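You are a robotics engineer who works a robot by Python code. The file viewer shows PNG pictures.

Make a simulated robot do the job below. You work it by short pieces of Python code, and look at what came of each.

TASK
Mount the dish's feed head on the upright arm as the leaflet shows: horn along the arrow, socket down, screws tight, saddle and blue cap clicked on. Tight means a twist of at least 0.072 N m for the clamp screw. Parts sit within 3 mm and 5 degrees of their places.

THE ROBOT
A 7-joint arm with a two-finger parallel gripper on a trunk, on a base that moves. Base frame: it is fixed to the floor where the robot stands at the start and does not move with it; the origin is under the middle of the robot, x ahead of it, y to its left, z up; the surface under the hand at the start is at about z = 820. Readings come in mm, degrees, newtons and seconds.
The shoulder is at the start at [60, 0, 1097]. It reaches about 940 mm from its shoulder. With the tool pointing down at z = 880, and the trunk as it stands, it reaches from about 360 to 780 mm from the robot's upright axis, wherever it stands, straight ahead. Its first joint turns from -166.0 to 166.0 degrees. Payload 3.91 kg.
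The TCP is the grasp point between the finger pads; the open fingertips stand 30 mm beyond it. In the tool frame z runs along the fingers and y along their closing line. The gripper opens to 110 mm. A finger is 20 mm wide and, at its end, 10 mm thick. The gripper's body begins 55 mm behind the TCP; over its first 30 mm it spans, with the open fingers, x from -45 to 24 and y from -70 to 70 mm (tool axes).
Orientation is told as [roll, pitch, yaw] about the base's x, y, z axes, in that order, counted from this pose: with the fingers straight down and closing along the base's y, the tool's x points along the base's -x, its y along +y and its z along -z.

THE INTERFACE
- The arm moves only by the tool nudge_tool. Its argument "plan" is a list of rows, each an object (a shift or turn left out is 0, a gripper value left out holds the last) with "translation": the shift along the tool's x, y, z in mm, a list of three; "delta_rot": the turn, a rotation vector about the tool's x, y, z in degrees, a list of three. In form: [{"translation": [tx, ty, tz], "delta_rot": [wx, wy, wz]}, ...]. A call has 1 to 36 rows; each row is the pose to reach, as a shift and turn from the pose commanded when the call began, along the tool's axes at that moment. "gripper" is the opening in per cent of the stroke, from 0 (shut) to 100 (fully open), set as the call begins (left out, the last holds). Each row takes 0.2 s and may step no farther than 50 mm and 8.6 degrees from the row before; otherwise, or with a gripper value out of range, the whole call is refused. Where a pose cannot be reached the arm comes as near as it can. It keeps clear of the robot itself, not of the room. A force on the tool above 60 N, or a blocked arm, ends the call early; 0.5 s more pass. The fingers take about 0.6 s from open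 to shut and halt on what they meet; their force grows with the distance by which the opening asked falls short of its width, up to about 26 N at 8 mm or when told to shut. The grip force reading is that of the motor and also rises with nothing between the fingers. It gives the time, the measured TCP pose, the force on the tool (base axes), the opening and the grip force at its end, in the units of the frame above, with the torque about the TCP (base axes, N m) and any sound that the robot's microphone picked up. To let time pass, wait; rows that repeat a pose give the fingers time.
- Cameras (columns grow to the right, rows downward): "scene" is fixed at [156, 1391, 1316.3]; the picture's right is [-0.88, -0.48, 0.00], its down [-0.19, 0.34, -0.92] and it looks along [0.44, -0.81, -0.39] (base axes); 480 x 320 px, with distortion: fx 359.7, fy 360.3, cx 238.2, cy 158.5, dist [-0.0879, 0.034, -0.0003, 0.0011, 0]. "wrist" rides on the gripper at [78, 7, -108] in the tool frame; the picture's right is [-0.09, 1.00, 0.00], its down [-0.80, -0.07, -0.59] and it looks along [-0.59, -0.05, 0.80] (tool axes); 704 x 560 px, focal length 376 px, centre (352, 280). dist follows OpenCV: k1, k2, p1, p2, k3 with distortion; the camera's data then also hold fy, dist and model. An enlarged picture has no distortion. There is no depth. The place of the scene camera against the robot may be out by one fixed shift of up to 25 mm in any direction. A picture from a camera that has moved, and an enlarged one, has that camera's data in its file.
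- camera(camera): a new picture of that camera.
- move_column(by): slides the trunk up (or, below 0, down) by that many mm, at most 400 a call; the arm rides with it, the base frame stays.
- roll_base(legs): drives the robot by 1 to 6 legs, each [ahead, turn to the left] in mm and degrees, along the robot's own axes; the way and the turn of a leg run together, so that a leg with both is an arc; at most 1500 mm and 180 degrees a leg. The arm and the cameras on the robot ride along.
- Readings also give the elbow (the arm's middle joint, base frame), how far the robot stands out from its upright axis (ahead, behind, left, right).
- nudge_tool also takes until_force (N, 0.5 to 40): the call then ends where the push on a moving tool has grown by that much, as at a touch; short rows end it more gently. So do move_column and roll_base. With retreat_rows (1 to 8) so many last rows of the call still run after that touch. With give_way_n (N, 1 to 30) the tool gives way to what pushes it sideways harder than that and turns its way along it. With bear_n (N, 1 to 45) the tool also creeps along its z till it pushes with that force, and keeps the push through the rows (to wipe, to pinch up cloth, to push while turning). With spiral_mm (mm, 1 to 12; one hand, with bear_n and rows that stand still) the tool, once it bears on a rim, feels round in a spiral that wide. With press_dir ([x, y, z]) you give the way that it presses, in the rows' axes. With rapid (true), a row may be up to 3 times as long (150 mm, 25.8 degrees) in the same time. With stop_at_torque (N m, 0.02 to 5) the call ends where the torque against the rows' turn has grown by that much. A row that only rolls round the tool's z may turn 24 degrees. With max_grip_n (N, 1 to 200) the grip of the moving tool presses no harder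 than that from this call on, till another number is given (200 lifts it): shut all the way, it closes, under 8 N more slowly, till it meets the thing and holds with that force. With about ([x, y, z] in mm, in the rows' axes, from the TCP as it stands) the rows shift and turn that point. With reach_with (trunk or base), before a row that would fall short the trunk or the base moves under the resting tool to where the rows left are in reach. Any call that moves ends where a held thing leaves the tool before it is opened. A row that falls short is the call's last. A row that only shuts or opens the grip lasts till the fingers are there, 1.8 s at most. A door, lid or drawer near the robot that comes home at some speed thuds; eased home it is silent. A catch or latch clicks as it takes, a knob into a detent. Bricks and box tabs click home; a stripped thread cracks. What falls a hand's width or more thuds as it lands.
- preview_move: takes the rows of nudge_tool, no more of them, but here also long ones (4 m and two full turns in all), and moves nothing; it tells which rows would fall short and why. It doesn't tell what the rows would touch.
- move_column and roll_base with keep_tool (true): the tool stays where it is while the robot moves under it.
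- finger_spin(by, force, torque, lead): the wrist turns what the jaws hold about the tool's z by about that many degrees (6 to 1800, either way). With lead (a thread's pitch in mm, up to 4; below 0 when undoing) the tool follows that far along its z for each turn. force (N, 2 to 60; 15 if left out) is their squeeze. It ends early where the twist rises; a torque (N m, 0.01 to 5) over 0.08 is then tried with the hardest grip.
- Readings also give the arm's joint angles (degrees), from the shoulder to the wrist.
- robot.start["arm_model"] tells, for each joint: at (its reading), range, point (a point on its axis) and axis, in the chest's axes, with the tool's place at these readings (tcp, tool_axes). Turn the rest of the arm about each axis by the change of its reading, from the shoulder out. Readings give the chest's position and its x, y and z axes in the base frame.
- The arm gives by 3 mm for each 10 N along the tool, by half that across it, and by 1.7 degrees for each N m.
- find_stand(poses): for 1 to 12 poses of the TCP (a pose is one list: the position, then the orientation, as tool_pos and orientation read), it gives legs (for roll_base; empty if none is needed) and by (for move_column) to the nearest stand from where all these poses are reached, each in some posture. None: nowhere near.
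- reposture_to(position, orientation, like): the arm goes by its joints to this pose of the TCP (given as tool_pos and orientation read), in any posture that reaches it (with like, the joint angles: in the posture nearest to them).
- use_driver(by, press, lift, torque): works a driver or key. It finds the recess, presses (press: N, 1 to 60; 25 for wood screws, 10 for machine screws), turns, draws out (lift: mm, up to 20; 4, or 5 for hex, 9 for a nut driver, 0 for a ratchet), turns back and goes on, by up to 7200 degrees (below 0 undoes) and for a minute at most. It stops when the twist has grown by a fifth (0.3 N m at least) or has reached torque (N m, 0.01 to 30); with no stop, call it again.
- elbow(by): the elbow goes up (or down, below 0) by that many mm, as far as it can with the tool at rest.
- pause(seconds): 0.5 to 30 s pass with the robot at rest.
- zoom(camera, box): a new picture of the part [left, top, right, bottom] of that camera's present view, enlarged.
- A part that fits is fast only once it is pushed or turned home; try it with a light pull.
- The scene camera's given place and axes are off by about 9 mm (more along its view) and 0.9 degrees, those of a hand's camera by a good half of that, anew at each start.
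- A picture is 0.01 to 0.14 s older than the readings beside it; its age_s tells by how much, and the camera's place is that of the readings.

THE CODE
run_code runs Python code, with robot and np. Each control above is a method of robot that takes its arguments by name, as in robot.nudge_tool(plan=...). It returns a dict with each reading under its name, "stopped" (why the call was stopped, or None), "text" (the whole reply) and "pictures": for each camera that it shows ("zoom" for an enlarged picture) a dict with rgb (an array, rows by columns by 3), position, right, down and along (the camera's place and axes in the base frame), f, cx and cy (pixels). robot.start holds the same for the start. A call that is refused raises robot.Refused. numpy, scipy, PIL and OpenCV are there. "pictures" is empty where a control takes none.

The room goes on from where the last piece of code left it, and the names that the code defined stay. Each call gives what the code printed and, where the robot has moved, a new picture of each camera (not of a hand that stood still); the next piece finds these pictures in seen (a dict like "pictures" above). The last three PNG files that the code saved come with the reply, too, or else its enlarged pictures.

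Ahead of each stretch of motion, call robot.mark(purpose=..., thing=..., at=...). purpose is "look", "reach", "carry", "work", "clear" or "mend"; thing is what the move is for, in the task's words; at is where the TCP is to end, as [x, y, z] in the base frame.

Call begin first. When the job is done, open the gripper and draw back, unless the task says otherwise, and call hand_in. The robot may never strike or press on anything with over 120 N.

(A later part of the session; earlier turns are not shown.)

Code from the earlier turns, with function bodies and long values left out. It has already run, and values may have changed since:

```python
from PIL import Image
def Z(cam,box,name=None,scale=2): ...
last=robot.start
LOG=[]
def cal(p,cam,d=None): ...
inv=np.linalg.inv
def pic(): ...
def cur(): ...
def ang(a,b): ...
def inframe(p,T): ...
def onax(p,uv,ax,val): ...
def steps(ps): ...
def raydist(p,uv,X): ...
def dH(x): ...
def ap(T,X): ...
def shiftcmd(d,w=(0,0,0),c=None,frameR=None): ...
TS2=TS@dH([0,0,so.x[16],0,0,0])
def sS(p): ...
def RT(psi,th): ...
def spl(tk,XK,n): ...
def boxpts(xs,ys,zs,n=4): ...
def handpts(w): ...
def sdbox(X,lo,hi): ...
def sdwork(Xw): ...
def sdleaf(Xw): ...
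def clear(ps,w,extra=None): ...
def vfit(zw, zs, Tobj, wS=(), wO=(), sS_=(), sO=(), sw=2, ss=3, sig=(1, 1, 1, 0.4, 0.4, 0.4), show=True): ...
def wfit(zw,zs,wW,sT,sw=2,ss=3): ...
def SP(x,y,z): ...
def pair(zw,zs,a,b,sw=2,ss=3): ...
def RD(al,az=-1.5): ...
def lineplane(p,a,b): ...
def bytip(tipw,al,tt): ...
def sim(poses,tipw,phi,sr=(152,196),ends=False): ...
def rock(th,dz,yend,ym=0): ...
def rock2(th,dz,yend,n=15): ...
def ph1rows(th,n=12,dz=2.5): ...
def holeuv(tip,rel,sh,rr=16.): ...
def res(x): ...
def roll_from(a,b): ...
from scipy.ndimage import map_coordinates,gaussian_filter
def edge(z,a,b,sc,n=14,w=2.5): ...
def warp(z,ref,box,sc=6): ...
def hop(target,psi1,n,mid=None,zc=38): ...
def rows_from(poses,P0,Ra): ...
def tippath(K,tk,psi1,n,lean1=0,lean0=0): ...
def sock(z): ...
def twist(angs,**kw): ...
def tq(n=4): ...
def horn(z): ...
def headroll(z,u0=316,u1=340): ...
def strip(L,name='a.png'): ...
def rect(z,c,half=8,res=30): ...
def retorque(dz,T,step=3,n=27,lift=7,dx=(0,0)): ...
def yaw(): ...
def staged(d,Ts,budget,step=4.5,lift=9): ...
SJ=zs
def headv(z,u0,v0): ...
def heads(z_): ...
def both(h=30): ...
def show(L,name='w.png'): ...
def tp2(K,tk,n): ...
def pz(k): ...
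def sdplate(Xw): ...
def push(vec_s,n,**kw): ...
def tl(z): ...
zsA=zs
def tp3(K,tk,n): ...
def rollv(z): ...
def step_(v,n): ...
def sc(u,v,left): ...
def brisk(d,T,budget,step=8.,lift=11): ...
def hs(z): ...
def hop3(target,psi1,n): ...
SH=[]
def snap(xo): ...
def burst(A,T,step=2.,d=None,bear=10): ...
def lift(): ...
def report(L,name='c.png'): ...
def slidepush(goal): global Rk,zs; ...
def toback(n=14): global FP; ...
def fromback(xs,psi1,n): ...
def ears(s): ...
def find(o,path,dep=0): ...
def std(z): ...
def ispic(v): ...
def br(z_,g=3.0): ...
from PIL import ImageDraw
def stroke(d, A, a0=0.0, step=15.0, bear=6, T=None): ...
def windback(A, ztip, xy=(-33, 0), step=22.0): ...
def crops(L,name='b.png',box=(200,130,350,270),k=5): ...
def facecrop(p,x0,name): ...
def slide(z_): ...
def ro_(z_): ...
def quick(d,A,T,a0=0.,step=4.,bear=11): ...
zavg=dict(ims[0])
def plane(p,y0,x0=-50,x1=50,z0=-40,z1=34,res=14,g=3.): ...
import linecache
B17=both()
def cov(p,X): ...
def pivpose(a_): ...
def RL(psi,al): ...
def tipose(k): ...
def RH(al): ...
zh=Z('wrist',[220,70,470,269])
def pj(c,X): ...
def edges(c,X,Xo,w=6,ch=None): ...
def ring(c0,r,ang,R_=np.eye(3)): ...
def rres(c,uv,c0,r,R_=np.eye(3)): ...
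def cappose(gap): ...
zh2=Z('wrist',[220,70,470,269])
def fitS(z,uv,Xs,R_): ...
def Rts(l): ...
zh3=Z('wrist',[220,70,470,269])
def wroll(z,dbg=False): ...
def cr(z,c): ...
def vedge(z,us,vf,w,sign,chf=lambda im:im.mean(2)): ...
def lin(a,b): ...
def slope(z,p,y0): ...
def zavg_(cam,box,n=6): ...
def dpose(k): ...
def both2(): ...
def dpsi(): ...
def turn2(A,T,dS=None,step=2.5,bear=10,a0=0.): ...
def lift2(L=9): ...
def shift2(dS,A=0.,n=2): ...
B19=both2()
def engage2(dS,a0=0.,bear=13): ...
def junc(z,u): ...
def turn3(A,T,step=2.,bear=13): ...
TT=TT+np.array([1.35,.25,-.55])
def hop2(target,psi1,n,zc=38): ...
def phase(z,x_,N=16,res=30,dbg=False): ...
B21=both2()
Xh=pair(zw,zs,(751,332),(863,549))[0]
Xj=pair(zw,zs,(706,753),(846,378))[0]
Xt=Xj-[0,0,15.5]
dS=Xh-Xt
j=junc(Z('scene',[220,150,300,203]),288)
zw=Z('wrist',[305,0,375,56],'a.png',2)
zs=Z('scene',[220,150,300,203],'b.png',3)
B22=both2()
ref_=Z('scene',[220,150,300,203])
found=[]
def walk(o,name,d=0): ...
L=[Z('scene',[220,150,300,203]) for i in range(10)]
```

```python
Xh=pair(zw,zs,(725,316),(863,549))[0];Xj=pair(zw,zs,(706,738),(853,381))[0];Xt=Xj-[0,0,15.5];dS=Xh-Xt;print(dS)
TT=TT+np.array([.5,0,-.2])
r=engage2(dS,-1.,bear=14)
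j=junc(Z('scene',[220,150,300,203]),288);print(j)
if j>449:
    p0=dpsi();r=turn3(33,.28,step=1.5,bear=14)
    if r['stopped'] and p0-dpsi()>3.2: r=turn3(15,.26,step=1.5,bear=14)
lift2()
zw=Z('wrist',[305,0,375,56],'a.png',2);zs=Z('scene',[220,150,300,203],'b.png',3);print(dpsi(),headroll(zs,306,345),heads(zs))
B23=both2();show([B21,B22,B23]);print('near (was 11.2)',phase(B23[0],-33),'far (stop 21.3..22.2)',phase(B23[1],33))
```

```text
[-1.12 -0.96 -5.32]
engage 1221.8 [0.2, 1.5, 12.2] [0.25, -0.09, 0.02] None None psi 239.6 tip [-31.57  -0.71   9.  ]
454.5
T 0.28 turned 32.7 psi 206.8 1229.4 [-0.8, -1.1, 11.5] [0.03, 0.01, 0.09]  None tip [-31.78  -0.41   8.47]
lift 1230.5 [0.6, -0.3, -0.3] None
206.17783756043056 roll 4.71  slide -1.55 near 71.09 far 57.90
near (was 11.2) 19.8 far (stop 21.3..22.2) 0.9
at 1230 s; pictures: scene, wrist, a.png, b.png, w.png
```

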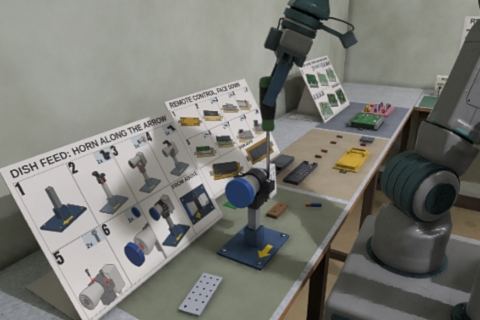

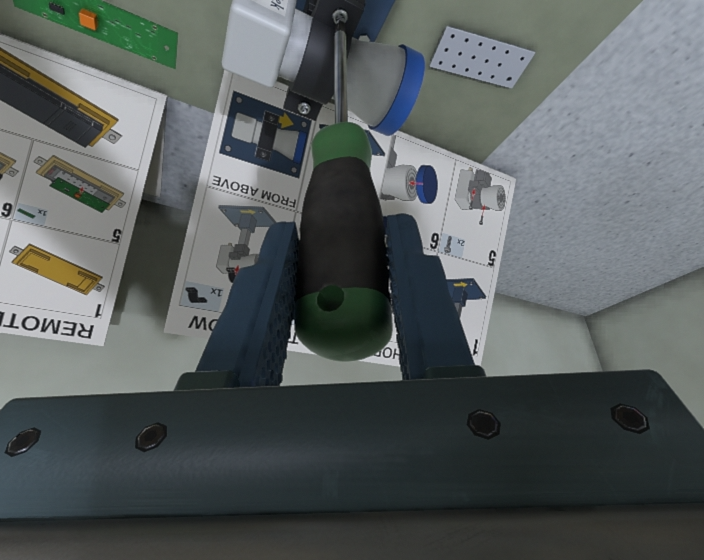

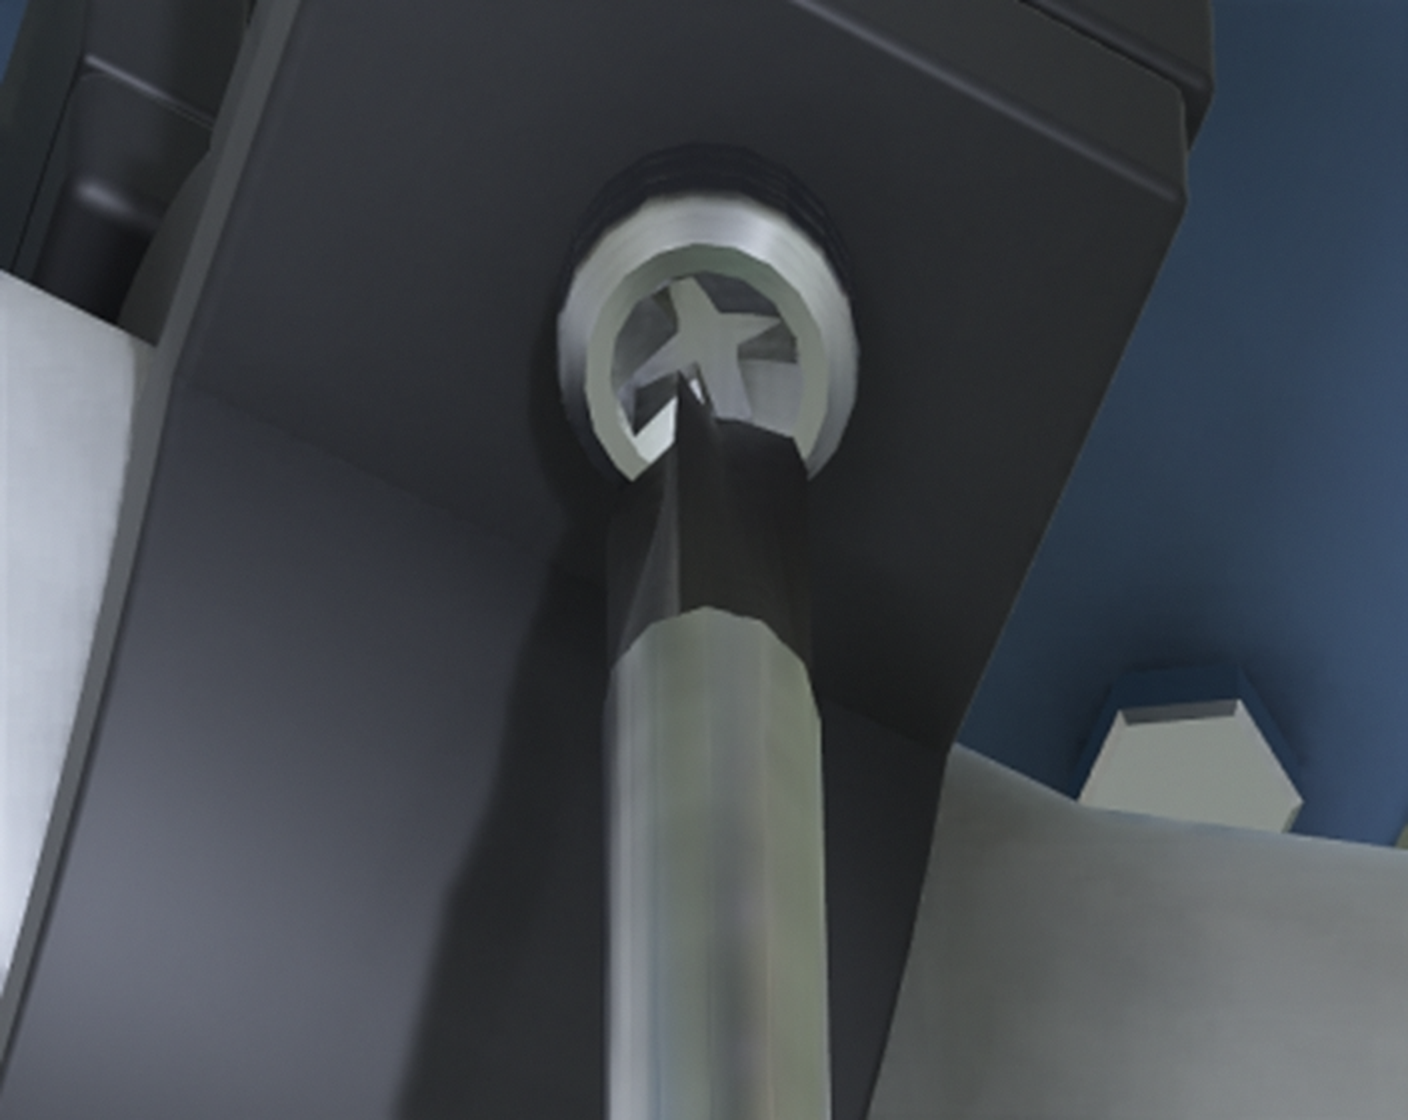

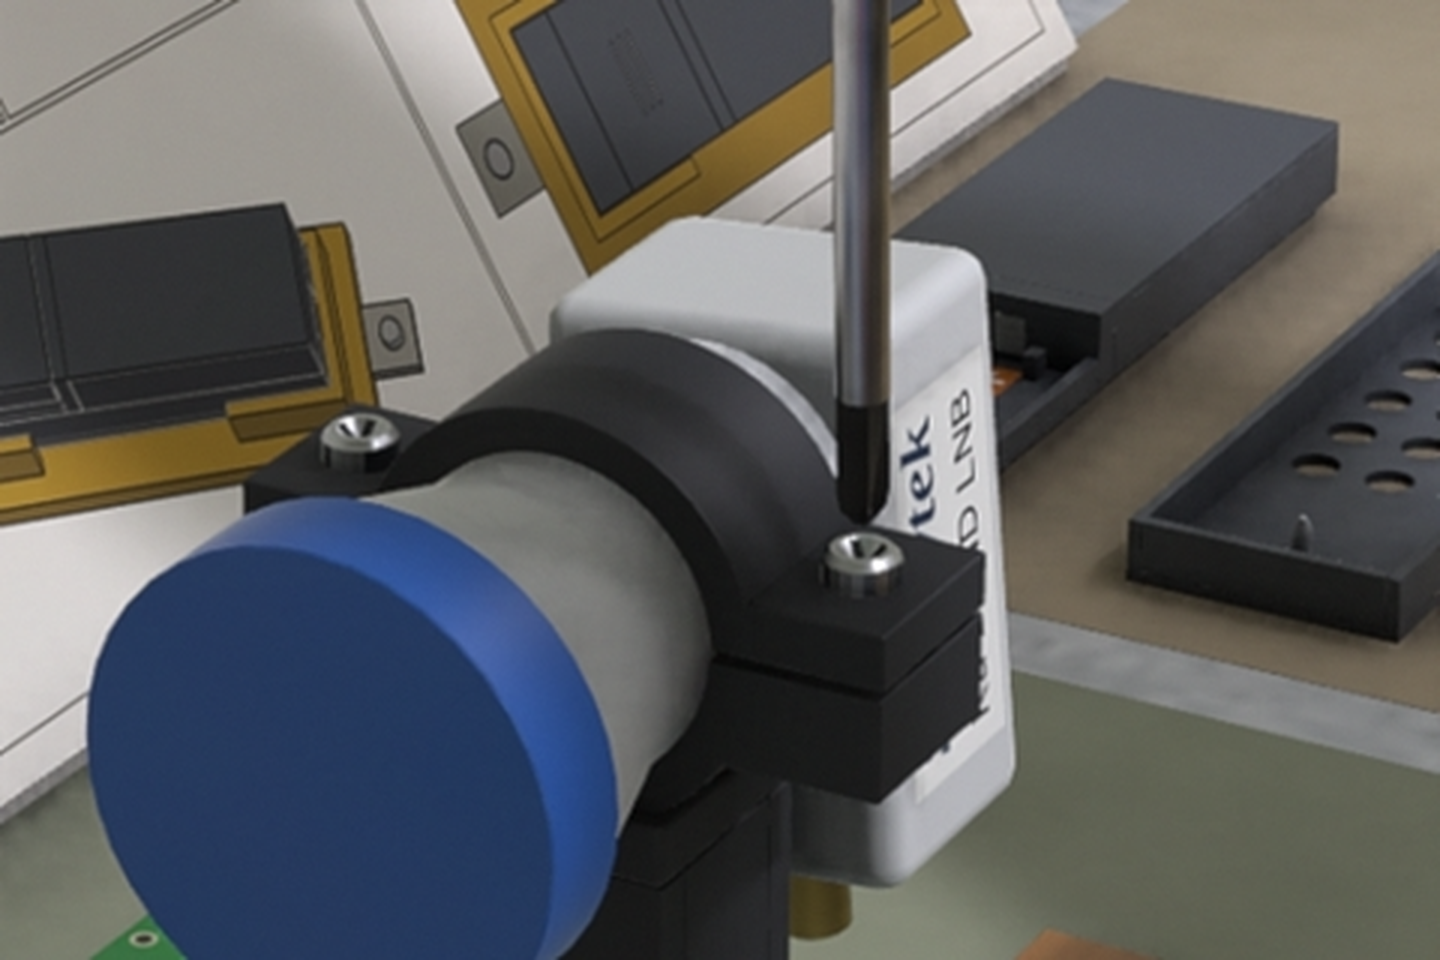

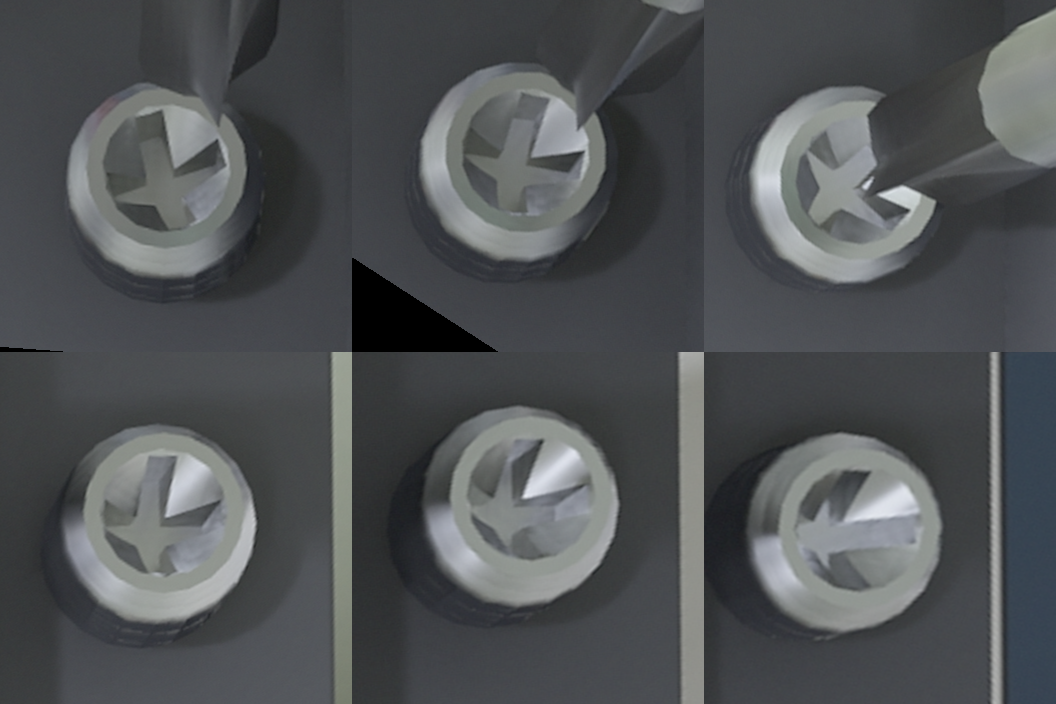

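```python
import re
print(len(LOG),[(i,l['t'],l.get('heard')) for i,l in enumerate(LOG) if l.get('heard') or re.search('crack|strip|sound|heard',l['text'])])
keys=set(k for l in LOG for k in l);print(keys)
for i,l in enumerate(LOG):
    ex={k:v for k,v in l.items() if k not in ('stopped','text','t','tool_pos','orientation','force','ft_torque','width','grip_force','joint angles','elbow',"joints allow a turn about the tool's z of",'trunk travel left (down, up)','robot x, y, heading','stands out','chest position','chest axes','pictures','mean force')}
    if ex: print(i,l['t'],'x %.0f'%l['tool_pos'][0],l['stopped'],ex)
print(LOG[-2]['text'])
```

```text
x 424 stopped in row 7: the force on the tool changed by as much as was asked; the commanded pose now lies on the row's line, as far along as the tool got {'stopped in row 7': "the force on the tool changed by as much as was asked; the commanded pose now lies on the row's line, as far along as the tool got"}
61 154.3 x 439 stopped in row 2: the force on the tool changed by as much as was asked; the commanded pose now lies on the row's line, as far along as the tool got {'stopped in row 2': "the force on the tool changed by as much as was asked; the commanded pose now lies on the row's line, as far along as the tool got"}
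67 225.1 x 507 None {'turned': 553.0}
70 295.6 x 441 None {'turned': 553.0}
74 360.1 x 440 the twist has grown {'turned': 986.0}
75 370.9 x 440 stopped in row 11: the torque grew by the amount asked; the commanded pose is now the measured one {'stopped in row 11': 'the torque grew by the amount asked; the commanded pose is now the measured one'}
90 475.0 x 505 the twist has grown {'turned': 534.0}
95 485.4 x 509 stopped in row 10: the torque grew by the amount asked; the commanded pose is now the measured one {'stopped in row 10': 'the torque grew by the amount asked; the commanded pose is now the measured one'}
101 512.9 x 443 stopped in row 34: the torque grew by the amount asked; the commanded pose is now the measured one {'stopped in row 34': 'the torque grew by the amount asked; the commanded pose is now the measured one'}
102 514.0 x 443 stopped in row 4: the torque grew by the amount asked; the commanded pose is now the measured one {'stopped in row 4': 'the torque grew by the amount asked; the commanded pose is now the measured one'}
103 515.9 x 443 stopped in row 5: the torque grew by the amount asked; the commanded pose is now the measured one {'stopped in row 5': 'the torque grew by the amount asked; the commanded pose is now the measured one'}
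117 564.2 x 507 stopped in row 12: the torque grew by the amount asked; the commanded pose is now the measured one {'stopped in row 12': 'the torque grew by the amount asked; the commanded pose is now the measured one'}
118 569.7 x 509 stopped in row 16: the torque grew by the amount asked; the commanded pose is now the measured one {'stopped in row 16': 'the torque grew by the amount asked; the commanded pose is now the measured one'}
125 587.0 x 506 stopped in row 7: the torque grew by the amount asked; the commanded pose is now the measured one {'stopped in row 7': 'the torque grew by the amount asked; the commanded pose is now the measured one'}
126 589.7 x 506 stopped in row 6: the torque grew by the amount asked; the commanded pose is now the measured one {'stopped in row 6': 'the torque grew by the amount asked; the commanded pose is now the measured one'}
129 595.3 x 440 stopped in row 8: the torque grew by the amount asked; the commanded pose is now the measured one {'stopped in row 8': 'the torque grew by the amount asked; the commanded pose is now the measured one'}
130 598.9 x 440 stopped in row 7: the torque grew by the amount asked; the commanded pose is now the measured one {'stopped in row 7': 'the torque grew by the amount asked; the commanded pose is now the measured one'}
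157 663.2 x 442 stopped in row 17: the torque grew by the amount asked; the commanded pose is now the measured one {'stopped in row 17': 'the torque grew by the amount asked; the commanded pose is now the measured one'}
167 684.0 x 444 stopped in row 24: the torque grew by the amount asked; the commanded pose is now the measured one {'stopped in row 24': 'the torque grew by the amount asked; the commanded pose is now the measured one'}
176 714.9 x 506 stopped in row 6: the torque grew by the amount asked; the commanded pose is now the measured one {'stopped in row 6': 'the torque grew by the amount asked; the commanded pose is now the measured one'}
177 716.1 x 505 stopped in row 3: the torque grew by the amount asked; the commanded pose is now the measured one {'stopped in row 3': 'the torque grew by the amount asked; the commanded pose is now the measured one'}
179 720.1 x 506 stopped in row 7: the torque grew by the amount asked; the commanded pose is now the measured one {'stopped in row 7': 'the torque grew by the amount asked; the commanded pose is now the measured one'}
180 721.4 x 506 stopped in row 2: the torque grew by the amount asked; the commanded pose is now the measured one {'stopped in row 2': 'the torque grew by the amount asked; the commanded pose is now the measured one'}
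201 776.9 x 507 stopped in row 18: the torque grew by the amount asked; the commanded pose is now the measured one {'stopped in row 18': 'the torque grew by the amount asked; the commanded pose is now the measured one'}
213 811.7 x 504 stopped in row 13: the torque grew by the amount asked; the commanded pose is now the measured one {'stopped in row 13': 'the torque grew by the amount asked; the commanded pose is now the measured one'}
258 1003.1 x 504 stopped in row 33: the torque grew by the amount asked; the commanded pose is now the measured one {'stopped in row 33': 'the torque grew by the amount asked; the commanded pose is now the measured one'}
271 1038.3 x 438 stopped in row 29: the torque grew by the amount asked; the commanded pose is now the measured one {'stopped in row 29': 'the torque grew by the amount asked; the commanded pose is now the measured one'}
276 1051.5 x 438 stopped in row 13: the torque grew by the amount asked; the commanded pose is now the measured one {'stopped in row 13': 'the torque grew by the amount asked; the commanded pose is now the measured one'}
307 1101.4 x 441 stopped in row 9: the torque grew by the amount asked; the commanded pose is now the measured one {'stopped in row 9': 'the torque grew by the amount asked; the commanded pose is now the measured one'}
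314 1115.0 x 507 stopped in row 14: the torque grew by the amount asked; the commanded pose is now the measured one {'stopped in row 14': 'the torque grew by the amount asked; the commanded pose is now the measured one'}
317 1125.1 x 442 stopped in row 20: the torque grew by the amount asked; the commanded pose is now the measured one {'stopped in row 20': 'the torque grew by the amount asked; the commanded pose is now the measured one'}
332 1158.1 x 478 None {'heard': 'snap'}
350 1199.4 x 504 stopped in row 11: the torque grew by the amount asked; the commanded pose is now the measured one {'stopped in row 11': 'the torque grew by the amount asked; the commanded pose is now the measured one'}
351 1200.8 x 504 stopped in row 3: the torque grew by the amount asked; the commanded pose is now the measured one {'stopped in row 3': 'the torque grew by the amount asked; the commanded pose is now the measured one'}
355 1209.6 x 440 stopped in row 9: the torque grew by the amount asked; the commanded pose is now the measured one {'stopped in row 9': 'the torque grew by the amount asked; the commanded pose is now the measured one'}
358 1218.0 x 436 stopped in row 15: the torque grew by the amount asked; the commanded pose is now the measured one {'stopped in row 15': 'the torque grew by the amount asked; the commanded pose is now the measured one'}
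359 1219.3 x 434 stopped in row 4: the torque grew by the amount asked; the commanded pose is now the measured one {'stopped in row 4': 'the torque grew by the amount asked; the commanded pose is now the measured one'}
t: 1229.4
tool_pos: [433.0, 775.2, 1172.9]
orientation: [-1.4, -22.7, 27.3]
force: [-0.8, -1.1, 11.5]
ft_torque: [0.03, 0.01, 0.09]
width: 32.6
grip_force: 26.4
joint angles: [-44.0, -28.4, -11.7, 120.5, -8.9, 64.9, 5.7]
elbow: [60.6, 558.2, 1343.3]
joints allow a turn about the tool's z of: [150.0, -240.0]
trunk travel left (down, up): [-434.0, 176.0]
robot x, y, heading: [107.8, 664.5, -2.4]
stands out: [353.0, 257.0, 277.0, 258.0]
chest position: [104.6, 666.8, 988.2]
chest axes: [[0.9994, -0.0343, 0.0004], [0.0343, 0.9994, -0.0001], [-0.0004, 0.0001, 1.0]]
at 1230 s; pictures: none, as the robot has not moved
```

```python
for i,l in enumerate(LOG):
    p=ap(inv(TS2),np.array(l['tool_pos']))
    if i>64 and abs(p[0]+33)<6 and abs(p[1])<14 and 150<p[2]<215 and (l['stopped'] or l['force'][2]>3):
        dy=(LOG[i-1]['joint angles'][6]-l['joint angles'][6])
        print(i,l['t'],'z %.1f'%p[2],'dq7 %.0f'%-dy,'Fz',l['force'][2],'Tz',l['ft_torque'][2],(l['stopped'] or '')[:26])
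```

```text
74 360.1 z 157.4 dq7 154 Fz 0.3 Tz -0.01 the twist has grown
75 370.9 z 157.4 dq7 10 Fz 1.1 Tz -0.01 stopped in row 11: the tor
98 497.4 z 159.2 dq7 68 Fz 8.8 Tz 0.03 
101 512.9 z 158.6 dq7 99 Fz 0.3 Tz 0.01 stopped in row 34: the tor
102 514.0 z 158.6 dq7 6 Fz -0.4 Tz 0.0 stopped in row 4: the torq
103 515.9 z 158.6 dq7 17 Fz 0.2 Tz 0.04 stopped in row 5: the torq
129 595.3 z 157.9 dq7 11 Fz 0.5 Tz 0.03 stopped in row 8: the torq
130 598.9 z 157.8 dq7 28 Fz -0.1 Tz 0.0 stopped in row 7: the torq
154 655.2 z 157.3 dq7 207 Fz 7.3 Tz 0.03 
157 663.2 z 158.1 dq7 80 Fz 0.5 Tz 0.01 stopped in row 17: the tor
167 684.0 z 157.3 dq7 86 Fz 0.6 Tz -0.03 stopped in row 24: the tor
183 731.8 z 158.3 dq7 42 Fz 10.9 Tz 0.05 
184 735.6 z 157.9 dq7 29 Fz 7.9 Tz 0.0 
204 785.2 z 158.6 dq7 -22 Fz 10.3 Tz 0.0 
205 788.1 z 158.3 dq7 22 Fz 11.1 Tz 0.03 
206 789.6 z 158.2 dq7 10 Fz 10.7 Tz 0.04 
207 791.3 z 158.3 dq7 10 Fz 10.0 Tz 0.0 
209 796.3 z 158.2 dq7 -76 Fz 8.0 Tz -0.02 
216 828.8 z 159.2 dq7 -295 Fz 4.9 Tz -0.01 
218 837.4 z 159.8 dq7 -262 Fz 4.2 Tz 0.01 
220 846.6 z 160.6 dq7 -262 Fz 4.7 Tz -0.03 
224 864.7 z 161.7 dq7 -269 Fz 3.5 Tz -0.03 
226 876.3 z 161.1 dq7 -252 Fz 4.0 Tz -0.02 
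232 889.0 z 161.7 dq7 253 Fz 4.5 Tz 0.01 
234 898.0 z 159.4 dq7 261 Fz 5.6 Tz 0.03 
236 905.7 z 159.3 dq7 178 Fz 7.2 Tz -0.01 
237 910.6 z 159.1 dq7 82 Fz 8.3 Tz 0.04 
242 935.8 z 158.7 dq7 123 Fz 8.4 Tz 0.01 
243 943.6 z 158.4 dq7 137 Fz 8.7 Tz -0.03 
245 955.1 z 158.6 dq7 124 Fz 7.3 Tz 0.03 
246 960.8 z 159.1 dq7 96 Fz 8.4 Tz 0.02 
247 964.8 z 158.7 dq7 44 Fz 6.5 Tz 0.0 
249 978.8 z 159.0 dq7 123 Fz 7.5 Tz 0.04 
250 984.4 z 157.4 dq7 -173 Fz 4.9 Tz -0.01 
266 1019.1 z 158.1 dq7 64 Fz 8.8 Tz 0.0 
267 1021.6 z 158.5 dq7 38 Fz 8.1 Tz 0.03 
268 1024.1 z 158.1 dq7 37 Fz 8.7 Tz 0.02 
271 1038.3 z 156.4 dq7 68 Fz 0.3 Tz -0.03 stopped in row 29: the tor
272 1044.4 z 158.7 dq7 13 Fz 9.0 Tz 0.07 
276 1051.5 z 157.6 dq7 20 Fz 0.2 Tz 0.0 stopped in row 13: the tor
307 1101.4 z 157.7 dq7 24 Fz 0.1 Tz 0.01 stopped in row 9: the torq
317 1125.1 z 157.1 dq7 44 Fz 0.8 Tz 0.03 stopped in row 20: the tor
354 1205.7 z 195.7 dq7 -2 Fz 10.8 Tz -0.02 
355 1209.6 z 194.7 dq7 19 Fz -0.6 Tz 0.02 stopped in row 9: the torq
357 1212.4 z 194.9 dq7 -0 Fz 13.2 Tz 0.04 
358 1218.0 z 196.1 dq7 25 Fz -0.7 Tz 0.04 stopped in row 15: the tor
at 1230 s; pictures: none, as the robot has not moved
```

```python
print([(i,l['t'],l.get('heard')) for i,l in enumerate(LOG) if l.get('heard') or re.search('crack|strip|sound|heard',l['text'])])
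now_=zavg_('scene',[220,150,300,203],8);prev_=dict(L[0]);prev_['rgb']=np.mean([o['rgb'] for o in L],0)
def crop_(z,u,v,h=22,s=8):
    a=(255*(np.clip(z['rgb'][v-h:v+h,u-h:u+h],0,255)/255.)**.55).astype('uint8');I=Image.fromarray(a).resize((2*h*s,2*h*s),Image.BICUBIC);d=ImageDraw.Draw(I)
    for k in (-9,2,12): d.line([0,(h+k)*s,2*h*s,(h+k)*s],fill=(255,0,0))
    return np.array(I)
S_=[SJ,zsA,zavg,prev_,now_]
Image.fromarray(np.vstack([np.hstack([crop_(z,288,186,18) for z in S_]),np.hstack([crop_(z,120,146,18) for z in S_])])).save('a.png')
z=zavg_('scene',[255,170,282,196]);Image.fromarray((255*(z['rgb']/255)**.5).astype('uint8')).resize((1440,960),Image.BICUBIC).save('b.png')
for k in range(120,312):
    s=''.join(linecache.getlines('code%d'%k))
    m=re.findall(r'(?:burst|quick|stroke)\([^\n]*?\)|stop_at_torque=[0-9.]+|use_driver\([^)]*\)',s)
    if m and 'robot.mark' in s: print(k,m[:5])
```

```text
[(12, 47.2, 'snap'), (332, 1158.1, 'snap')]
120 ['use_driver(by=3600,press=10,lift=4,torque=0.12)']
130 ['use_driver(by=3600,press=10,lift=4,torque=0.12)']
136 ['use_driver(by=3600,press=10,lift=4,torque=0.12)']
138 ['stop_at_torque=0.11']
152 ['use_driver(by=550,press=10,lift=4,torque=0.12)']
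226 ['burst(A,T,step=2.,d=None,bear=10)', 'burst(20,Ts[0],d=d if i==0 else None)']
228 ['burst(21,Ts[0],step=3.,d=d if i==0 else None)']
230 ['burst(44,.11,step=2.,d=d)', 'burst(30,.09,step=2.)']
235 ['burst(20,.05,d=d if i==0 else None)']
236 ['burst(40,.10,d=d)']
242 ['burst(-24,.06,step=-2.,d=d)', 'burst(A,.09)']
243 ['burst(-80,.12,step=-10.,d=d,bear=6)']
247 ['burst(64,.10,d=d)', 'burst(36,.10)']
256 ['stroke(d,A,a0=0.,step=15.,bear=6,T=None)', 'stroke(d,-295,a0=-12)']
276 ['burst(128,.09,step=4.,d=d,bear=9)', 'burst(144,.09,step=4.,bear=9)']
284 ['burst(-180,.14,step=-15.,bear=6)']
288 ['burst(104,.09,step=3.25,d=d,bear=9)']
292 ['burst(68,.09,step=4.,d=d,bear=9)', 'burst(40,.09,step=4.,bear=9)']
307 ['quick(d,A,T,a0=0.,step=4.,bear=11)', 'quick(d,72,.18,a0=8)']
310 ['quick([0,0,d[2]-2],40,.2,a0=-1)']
at 1230 s; pictures: a.png, b.png
```

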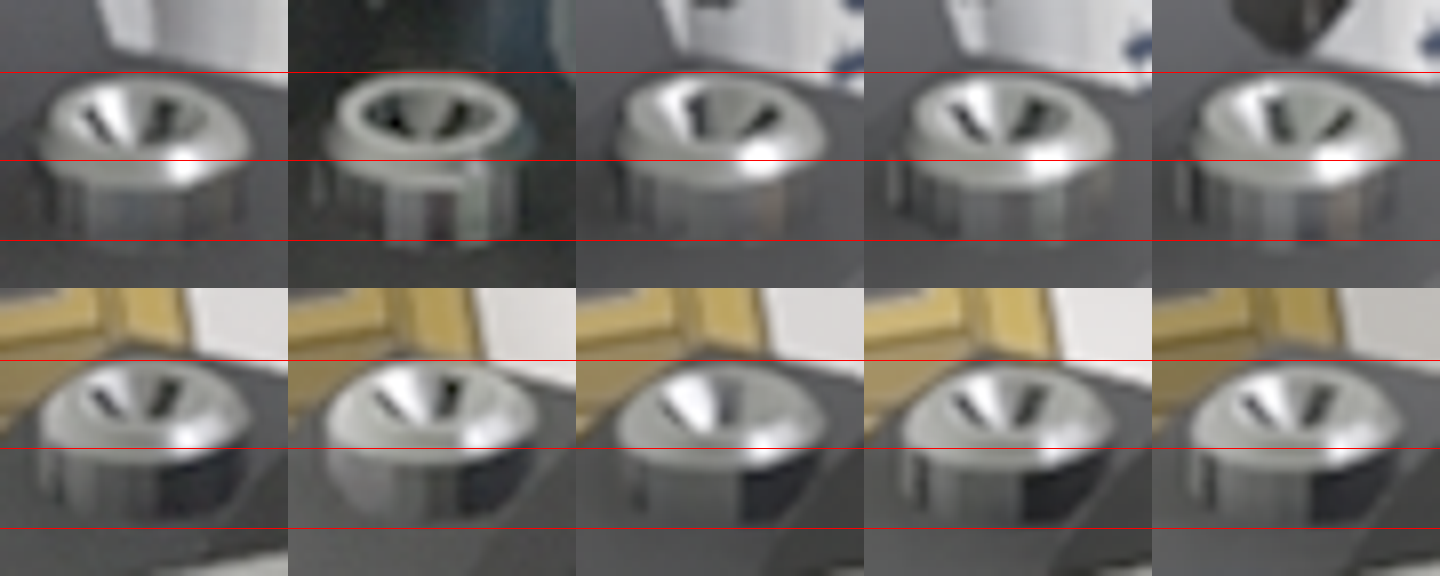

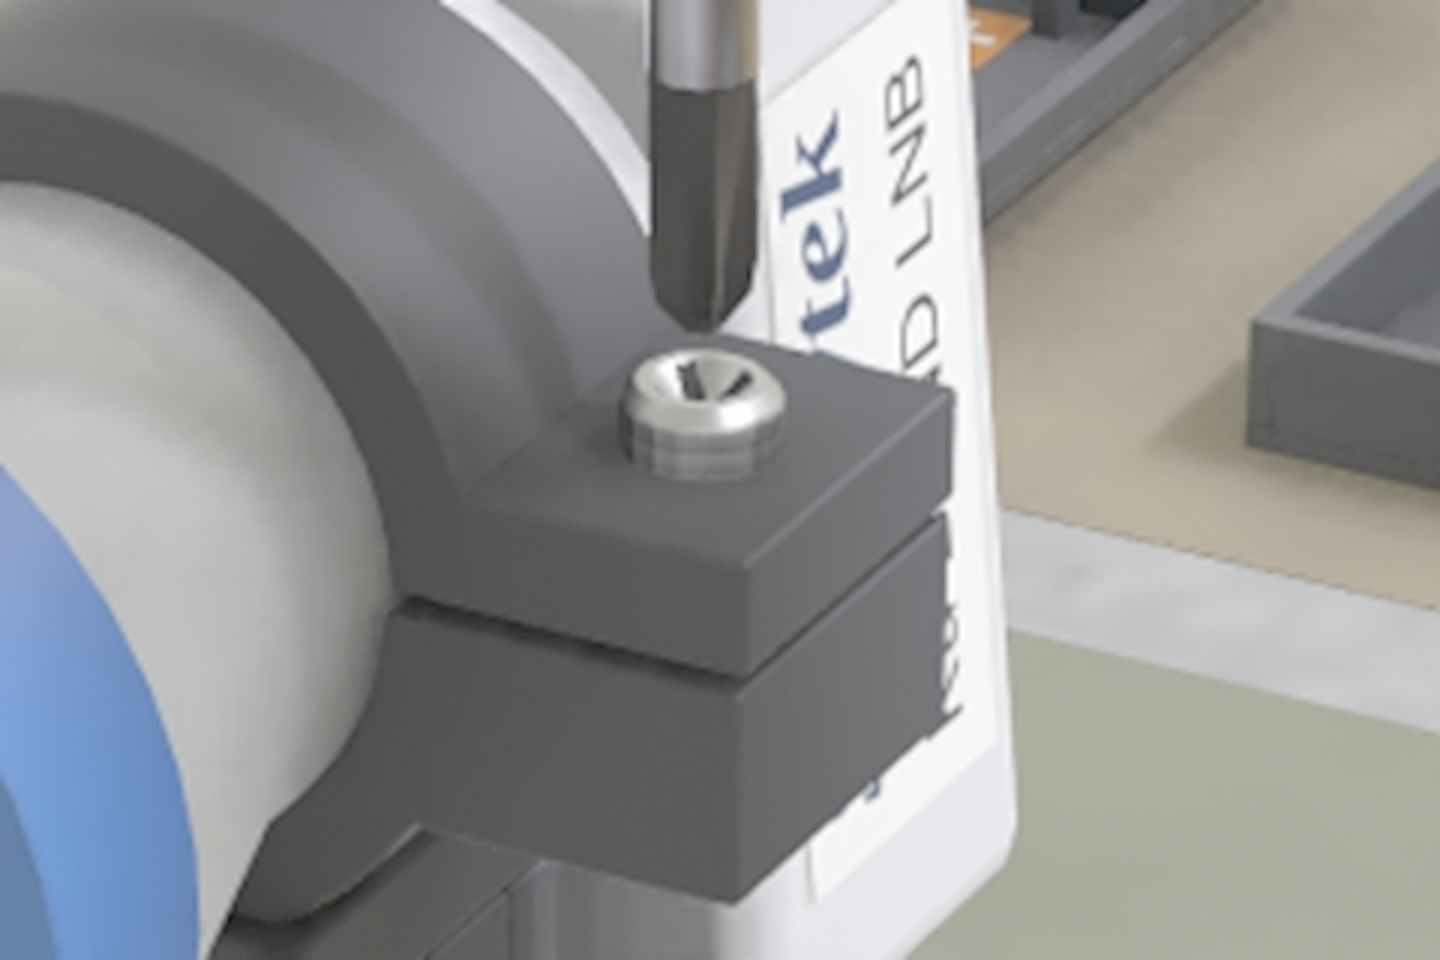

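```python
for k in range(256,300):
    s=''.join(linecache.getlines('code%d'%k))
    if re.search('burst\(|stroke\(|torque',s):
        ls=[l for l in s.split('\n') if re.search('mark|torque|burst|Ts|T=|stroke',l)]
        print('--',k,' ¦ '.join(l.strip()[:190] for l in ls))
for i in range(228,280):
    l=LOG[i];p=ap(inv(TS2),np.array(l['tool_pos']))
    if l['force'][2]>3 or l['stopped']: print(i,l['t'],'x %.0f'%p[0],'dq7 %.0f'%(l['joint angles'][6]-LOG[i-1]['joint angles'][6]),l['ft_torque'][2],(l['stopped'] or '')[:18],end=' | ')
print([(round(s[0]),heads(s[3])[5:10]) for s in SH[33:]])
```

```text
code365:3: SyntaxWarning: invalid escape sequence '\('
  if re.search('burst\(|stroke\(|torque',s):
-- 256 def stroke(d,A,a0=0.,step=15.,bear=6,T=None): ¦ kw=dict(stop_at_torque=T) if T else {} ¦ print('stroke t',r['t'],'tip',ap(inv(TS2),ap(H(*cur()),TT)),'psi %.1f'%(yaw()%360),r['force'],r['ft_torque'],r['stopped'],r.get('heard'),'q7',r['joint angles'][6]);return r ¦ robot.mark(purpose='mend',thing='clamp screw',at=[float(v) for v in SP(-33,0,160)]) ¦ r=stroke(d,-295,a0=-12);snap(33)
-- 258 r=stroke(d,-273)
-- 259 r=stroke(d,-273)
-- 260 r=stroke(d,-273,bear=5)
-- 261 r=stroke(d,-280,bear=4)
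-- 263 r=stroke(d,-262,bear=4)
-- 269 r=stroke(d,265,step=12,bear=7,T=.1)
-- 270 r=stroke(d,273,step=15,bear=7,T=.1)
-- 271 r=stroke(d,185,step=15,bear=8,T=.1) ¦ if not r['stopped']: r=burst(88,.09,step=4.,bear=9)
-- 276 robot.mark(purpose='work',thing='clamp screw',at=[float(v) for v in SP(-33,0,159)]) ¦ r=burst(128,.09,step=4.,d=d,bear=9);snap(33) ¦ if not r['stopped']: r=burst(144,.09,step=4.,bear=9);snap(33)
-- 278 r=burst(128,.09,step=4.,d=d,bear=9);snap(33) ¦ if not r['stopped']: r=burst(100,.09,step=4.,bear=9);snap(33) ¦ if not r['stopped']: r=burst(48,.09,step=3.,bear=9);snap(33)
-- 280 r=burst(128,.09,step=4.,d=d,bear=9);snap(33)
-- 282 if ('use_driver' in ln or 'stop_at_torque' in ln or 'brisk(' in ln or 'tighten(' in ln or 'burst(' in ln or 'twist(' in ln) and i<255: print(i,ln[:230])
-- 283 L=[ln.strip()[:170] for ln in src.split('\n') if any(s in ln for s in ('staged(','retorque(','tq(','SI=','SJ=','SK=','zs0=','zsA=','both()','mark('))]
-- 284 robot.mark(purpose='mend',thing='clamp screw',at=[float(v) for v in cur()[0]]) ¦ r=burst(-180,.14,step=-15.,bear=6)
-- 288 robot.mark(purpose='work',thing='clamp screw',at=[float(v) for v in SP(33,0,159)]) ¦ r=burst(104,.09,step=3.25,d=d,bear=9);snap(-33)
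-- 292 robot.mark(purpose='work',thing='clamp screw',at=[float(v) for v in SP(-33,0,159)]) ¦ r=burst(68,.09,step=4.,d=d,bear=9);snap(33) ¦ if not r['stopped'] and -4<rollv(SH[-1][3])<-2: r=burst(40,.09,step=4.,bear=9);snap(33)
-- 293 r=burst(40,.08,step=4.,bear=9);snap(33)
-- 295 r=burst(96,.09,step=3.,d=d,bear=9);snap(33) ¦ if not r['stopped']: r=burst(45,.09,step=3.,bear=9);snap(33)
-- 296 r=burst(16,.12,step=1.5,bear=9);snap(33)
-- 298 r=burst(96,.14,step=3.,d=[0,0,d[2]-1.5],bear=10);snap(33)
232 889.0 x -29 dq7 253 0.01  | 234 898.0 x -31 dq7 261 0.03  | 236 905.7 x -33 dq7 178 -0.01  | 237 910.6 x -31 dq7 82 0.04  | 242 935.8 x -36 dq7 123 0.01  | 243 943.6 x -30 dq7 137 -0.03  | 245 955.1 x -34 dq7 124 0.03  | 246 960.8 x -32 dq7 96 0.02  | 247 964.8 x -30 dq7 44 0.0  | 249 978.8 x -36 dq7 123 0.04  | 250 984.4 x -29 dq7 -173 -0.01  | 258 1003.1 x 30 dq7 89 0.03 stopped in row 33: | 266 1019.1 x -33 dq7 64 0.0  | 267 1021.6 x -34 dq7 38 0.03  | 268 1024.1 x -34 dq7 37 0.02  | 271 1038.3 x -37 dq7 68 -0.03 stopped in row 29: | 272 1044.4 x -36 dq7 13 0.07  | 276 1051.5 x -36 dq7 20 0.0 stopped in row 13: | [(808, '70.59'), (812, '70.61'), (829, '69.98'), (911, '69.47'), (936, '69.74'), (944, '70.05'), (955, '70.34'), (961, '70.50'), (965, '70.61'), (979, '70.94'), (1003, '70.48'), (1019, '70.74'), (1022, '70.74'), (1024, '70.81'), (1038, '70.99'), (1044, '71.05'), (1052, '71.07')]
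at 1230 s; pictures: none, as the robot has not moved
```

```python
def headz(z,x_,uv):
    c=inframe(cal(z,'w'),TS2);c['rgb']=z['rgb'];X0=onax(c,np.array(uv)/2,1,0)
    im=gaussian_filter(np.log(z['rgb'].astype(float)+25),(.6,.6,0));G=np.sqrt(sum((g**2).sum(2) for g in np.gradient(im,axis=(0,1))))
    out=[]
    for r_,dz,A in ((3.66,0,np.arange(215,326,3)),(4.6,-1.3,np.arange(25,156,3)),(2.9,0,np.arange(35,146,3))):
        zs_=np.arange(-.7,.7,.005);sc=[]
        for dd in zs_:
            p=pj(c,ring(X0+[0,0,dz+dd],r_,A));sc.append(map_coordinates(G,[p[:,1]-.5,p[:,0]-.5],order=1).mean())
        sc=np.array(sc);i=sc.argmax();m=(abs(zs_-zs_[i])<.2);k=np.polyfit(zs_[m],sc[m],2);out.append(X0[2]-k[1]/2/k[0])
    return X0[0],np.array(out)
np.set_printoptions(precision=3)
for z,uf,un in ((zh,(419,317),(1004,271)),(zh2,(352,503),(1057,449)),(zh3,(331,560),(1083,505))):
    f_,n_=headz(z,33,uf),headz(z,-33,un);print(f_,n_,'near-far',n_[1]-f_[1])
p=vedge(zh,np.r_[np.arange(186,203),np.arange(504,544)],lin((190,287),(540,259)),3,1);c=inframe(cal(zh,'w'),TS2);X=np.array([onax(c,q,1,12.5) for q in p]);k=np.polyfit(X[:,0],X[:,2],1)[0];print('reference near-far in zh',-66*k)
np.set_printoptions(precision=2)
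```

```text
(np.float64(33.102944921728444), array([12.139, 12.449, 12.256])) (np.float64(-32.35611013610571), array([11.901, 12.259, 12.   ])) near-far [-0.238 -0.191 -0.255]
(np.float64(31.601461744380607), array([11.899, 12.266, 12.27 ])) (np.float64(-34.44363422985032), array([11.695, 12.015, 11.88 ])) near-far [-0.203 -0.251 -0.39 ]
(np.float64(32.693450762344774), array([12.33 , 12.774, 12.801])) (np.float64(-32.84667794688825), array([11.277, 12.607, 12.482])) near-far [-1.052 -0.167 -0.319]
reference near-far in zh 0.12442202124484439
at 1230 s; pictures: none, as the robot has not moved
```

```python
Xh=pair(zw,zs,(705,372),(863,549))[0];Xj=pair(zw,zs,(709,716),(862,402))[0];Xt=Xj-[0,0,15.5];dS=Xh-Xt;print(dS)
TT=TT+np.array([.5,0,-.2])
def sl_(z): return float(headroll(z,306,345).split()[3])
r=engage2(dS,-1.,bear=15)
j=junc(Z('scene',[220,150,300,203]),288);print(j)
if j>449:
    for i in range(4):
        res=max(0,last['ft_torque'][2]);r=turn3(7.5,round(.40-min(res,.15),2),step=1.5,bear=15)
        z=Z('scene',[220,150,300,203]);print('   ',headroll(z,306,345),junc(z,288))
        if r['stopped'] or r.get('heard') or r['ft_torque'][2]>.24 or sl_(z)<-2.05: break
lift2()
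zw=Z('wrist',[305,0,375,56],'a.png',2);zs=Z('scene',[220,150,300,203],'b.png',3);print(dpsi(),headroll(zs,306,345),heads(zs))
B24=both2();show([B22,B23,B24]);print('near (was 19.8)',phase(B24[0],-33),'far (was 0.9)',phase(B24[1],33))
```

```text
[-0.21 -0.47 -2.78]
engage 1232.0 [-0.2, -0.6, 13.1] [-0.01, -0.13, -0.01] None None psi 207.3 tip [-32.35  -0.87   8.37]
457.5
T 0.4 turned 7.1 psi 200.2 1234.2 [-0.2, -0.6, 13.9] [-0.01, -0.08, 0.11]  None tip [-31.5   -1.14   7.81]
    roll 4.68  slide -1.67 457.5
T 0.29 turned 7.4 psi 192.7 1236.6 [-0.6, 1.0, 11.7] [-0.01, -0.2, 0.15]  None tip [-33.17  -1.9    8.28]
    roll 4.74  slide -1.83 457.5
T 0.25 turned 7.8 psi 184.9 1238.7 [0.2, -0.3, 13.2] [-0.09, -0.17, 0.07]  None tip [-30.49  -1.82   7.55]
    roll 4.79  slide -2.00 457.5
T 0.33 turned 6.9 psi 178.0 1241.1 [-0.3, 0.1, 15.7] [-0.04, -0.15, 0.2]  None tip [-32.58  -0.78   7.49]
    roll 4.78  slide -2.14 457.5
lift 1242.7 [0.5, -0.3, -0.4] None
177.25552659302443 roll 4.76  slide -2.17 near 71.11 far 57.88
near (was 19.8) 2.7 far (was 0.9) 4.0
at 1243 s; pictures: scene, wrist, a.png, b.png, w.png
```

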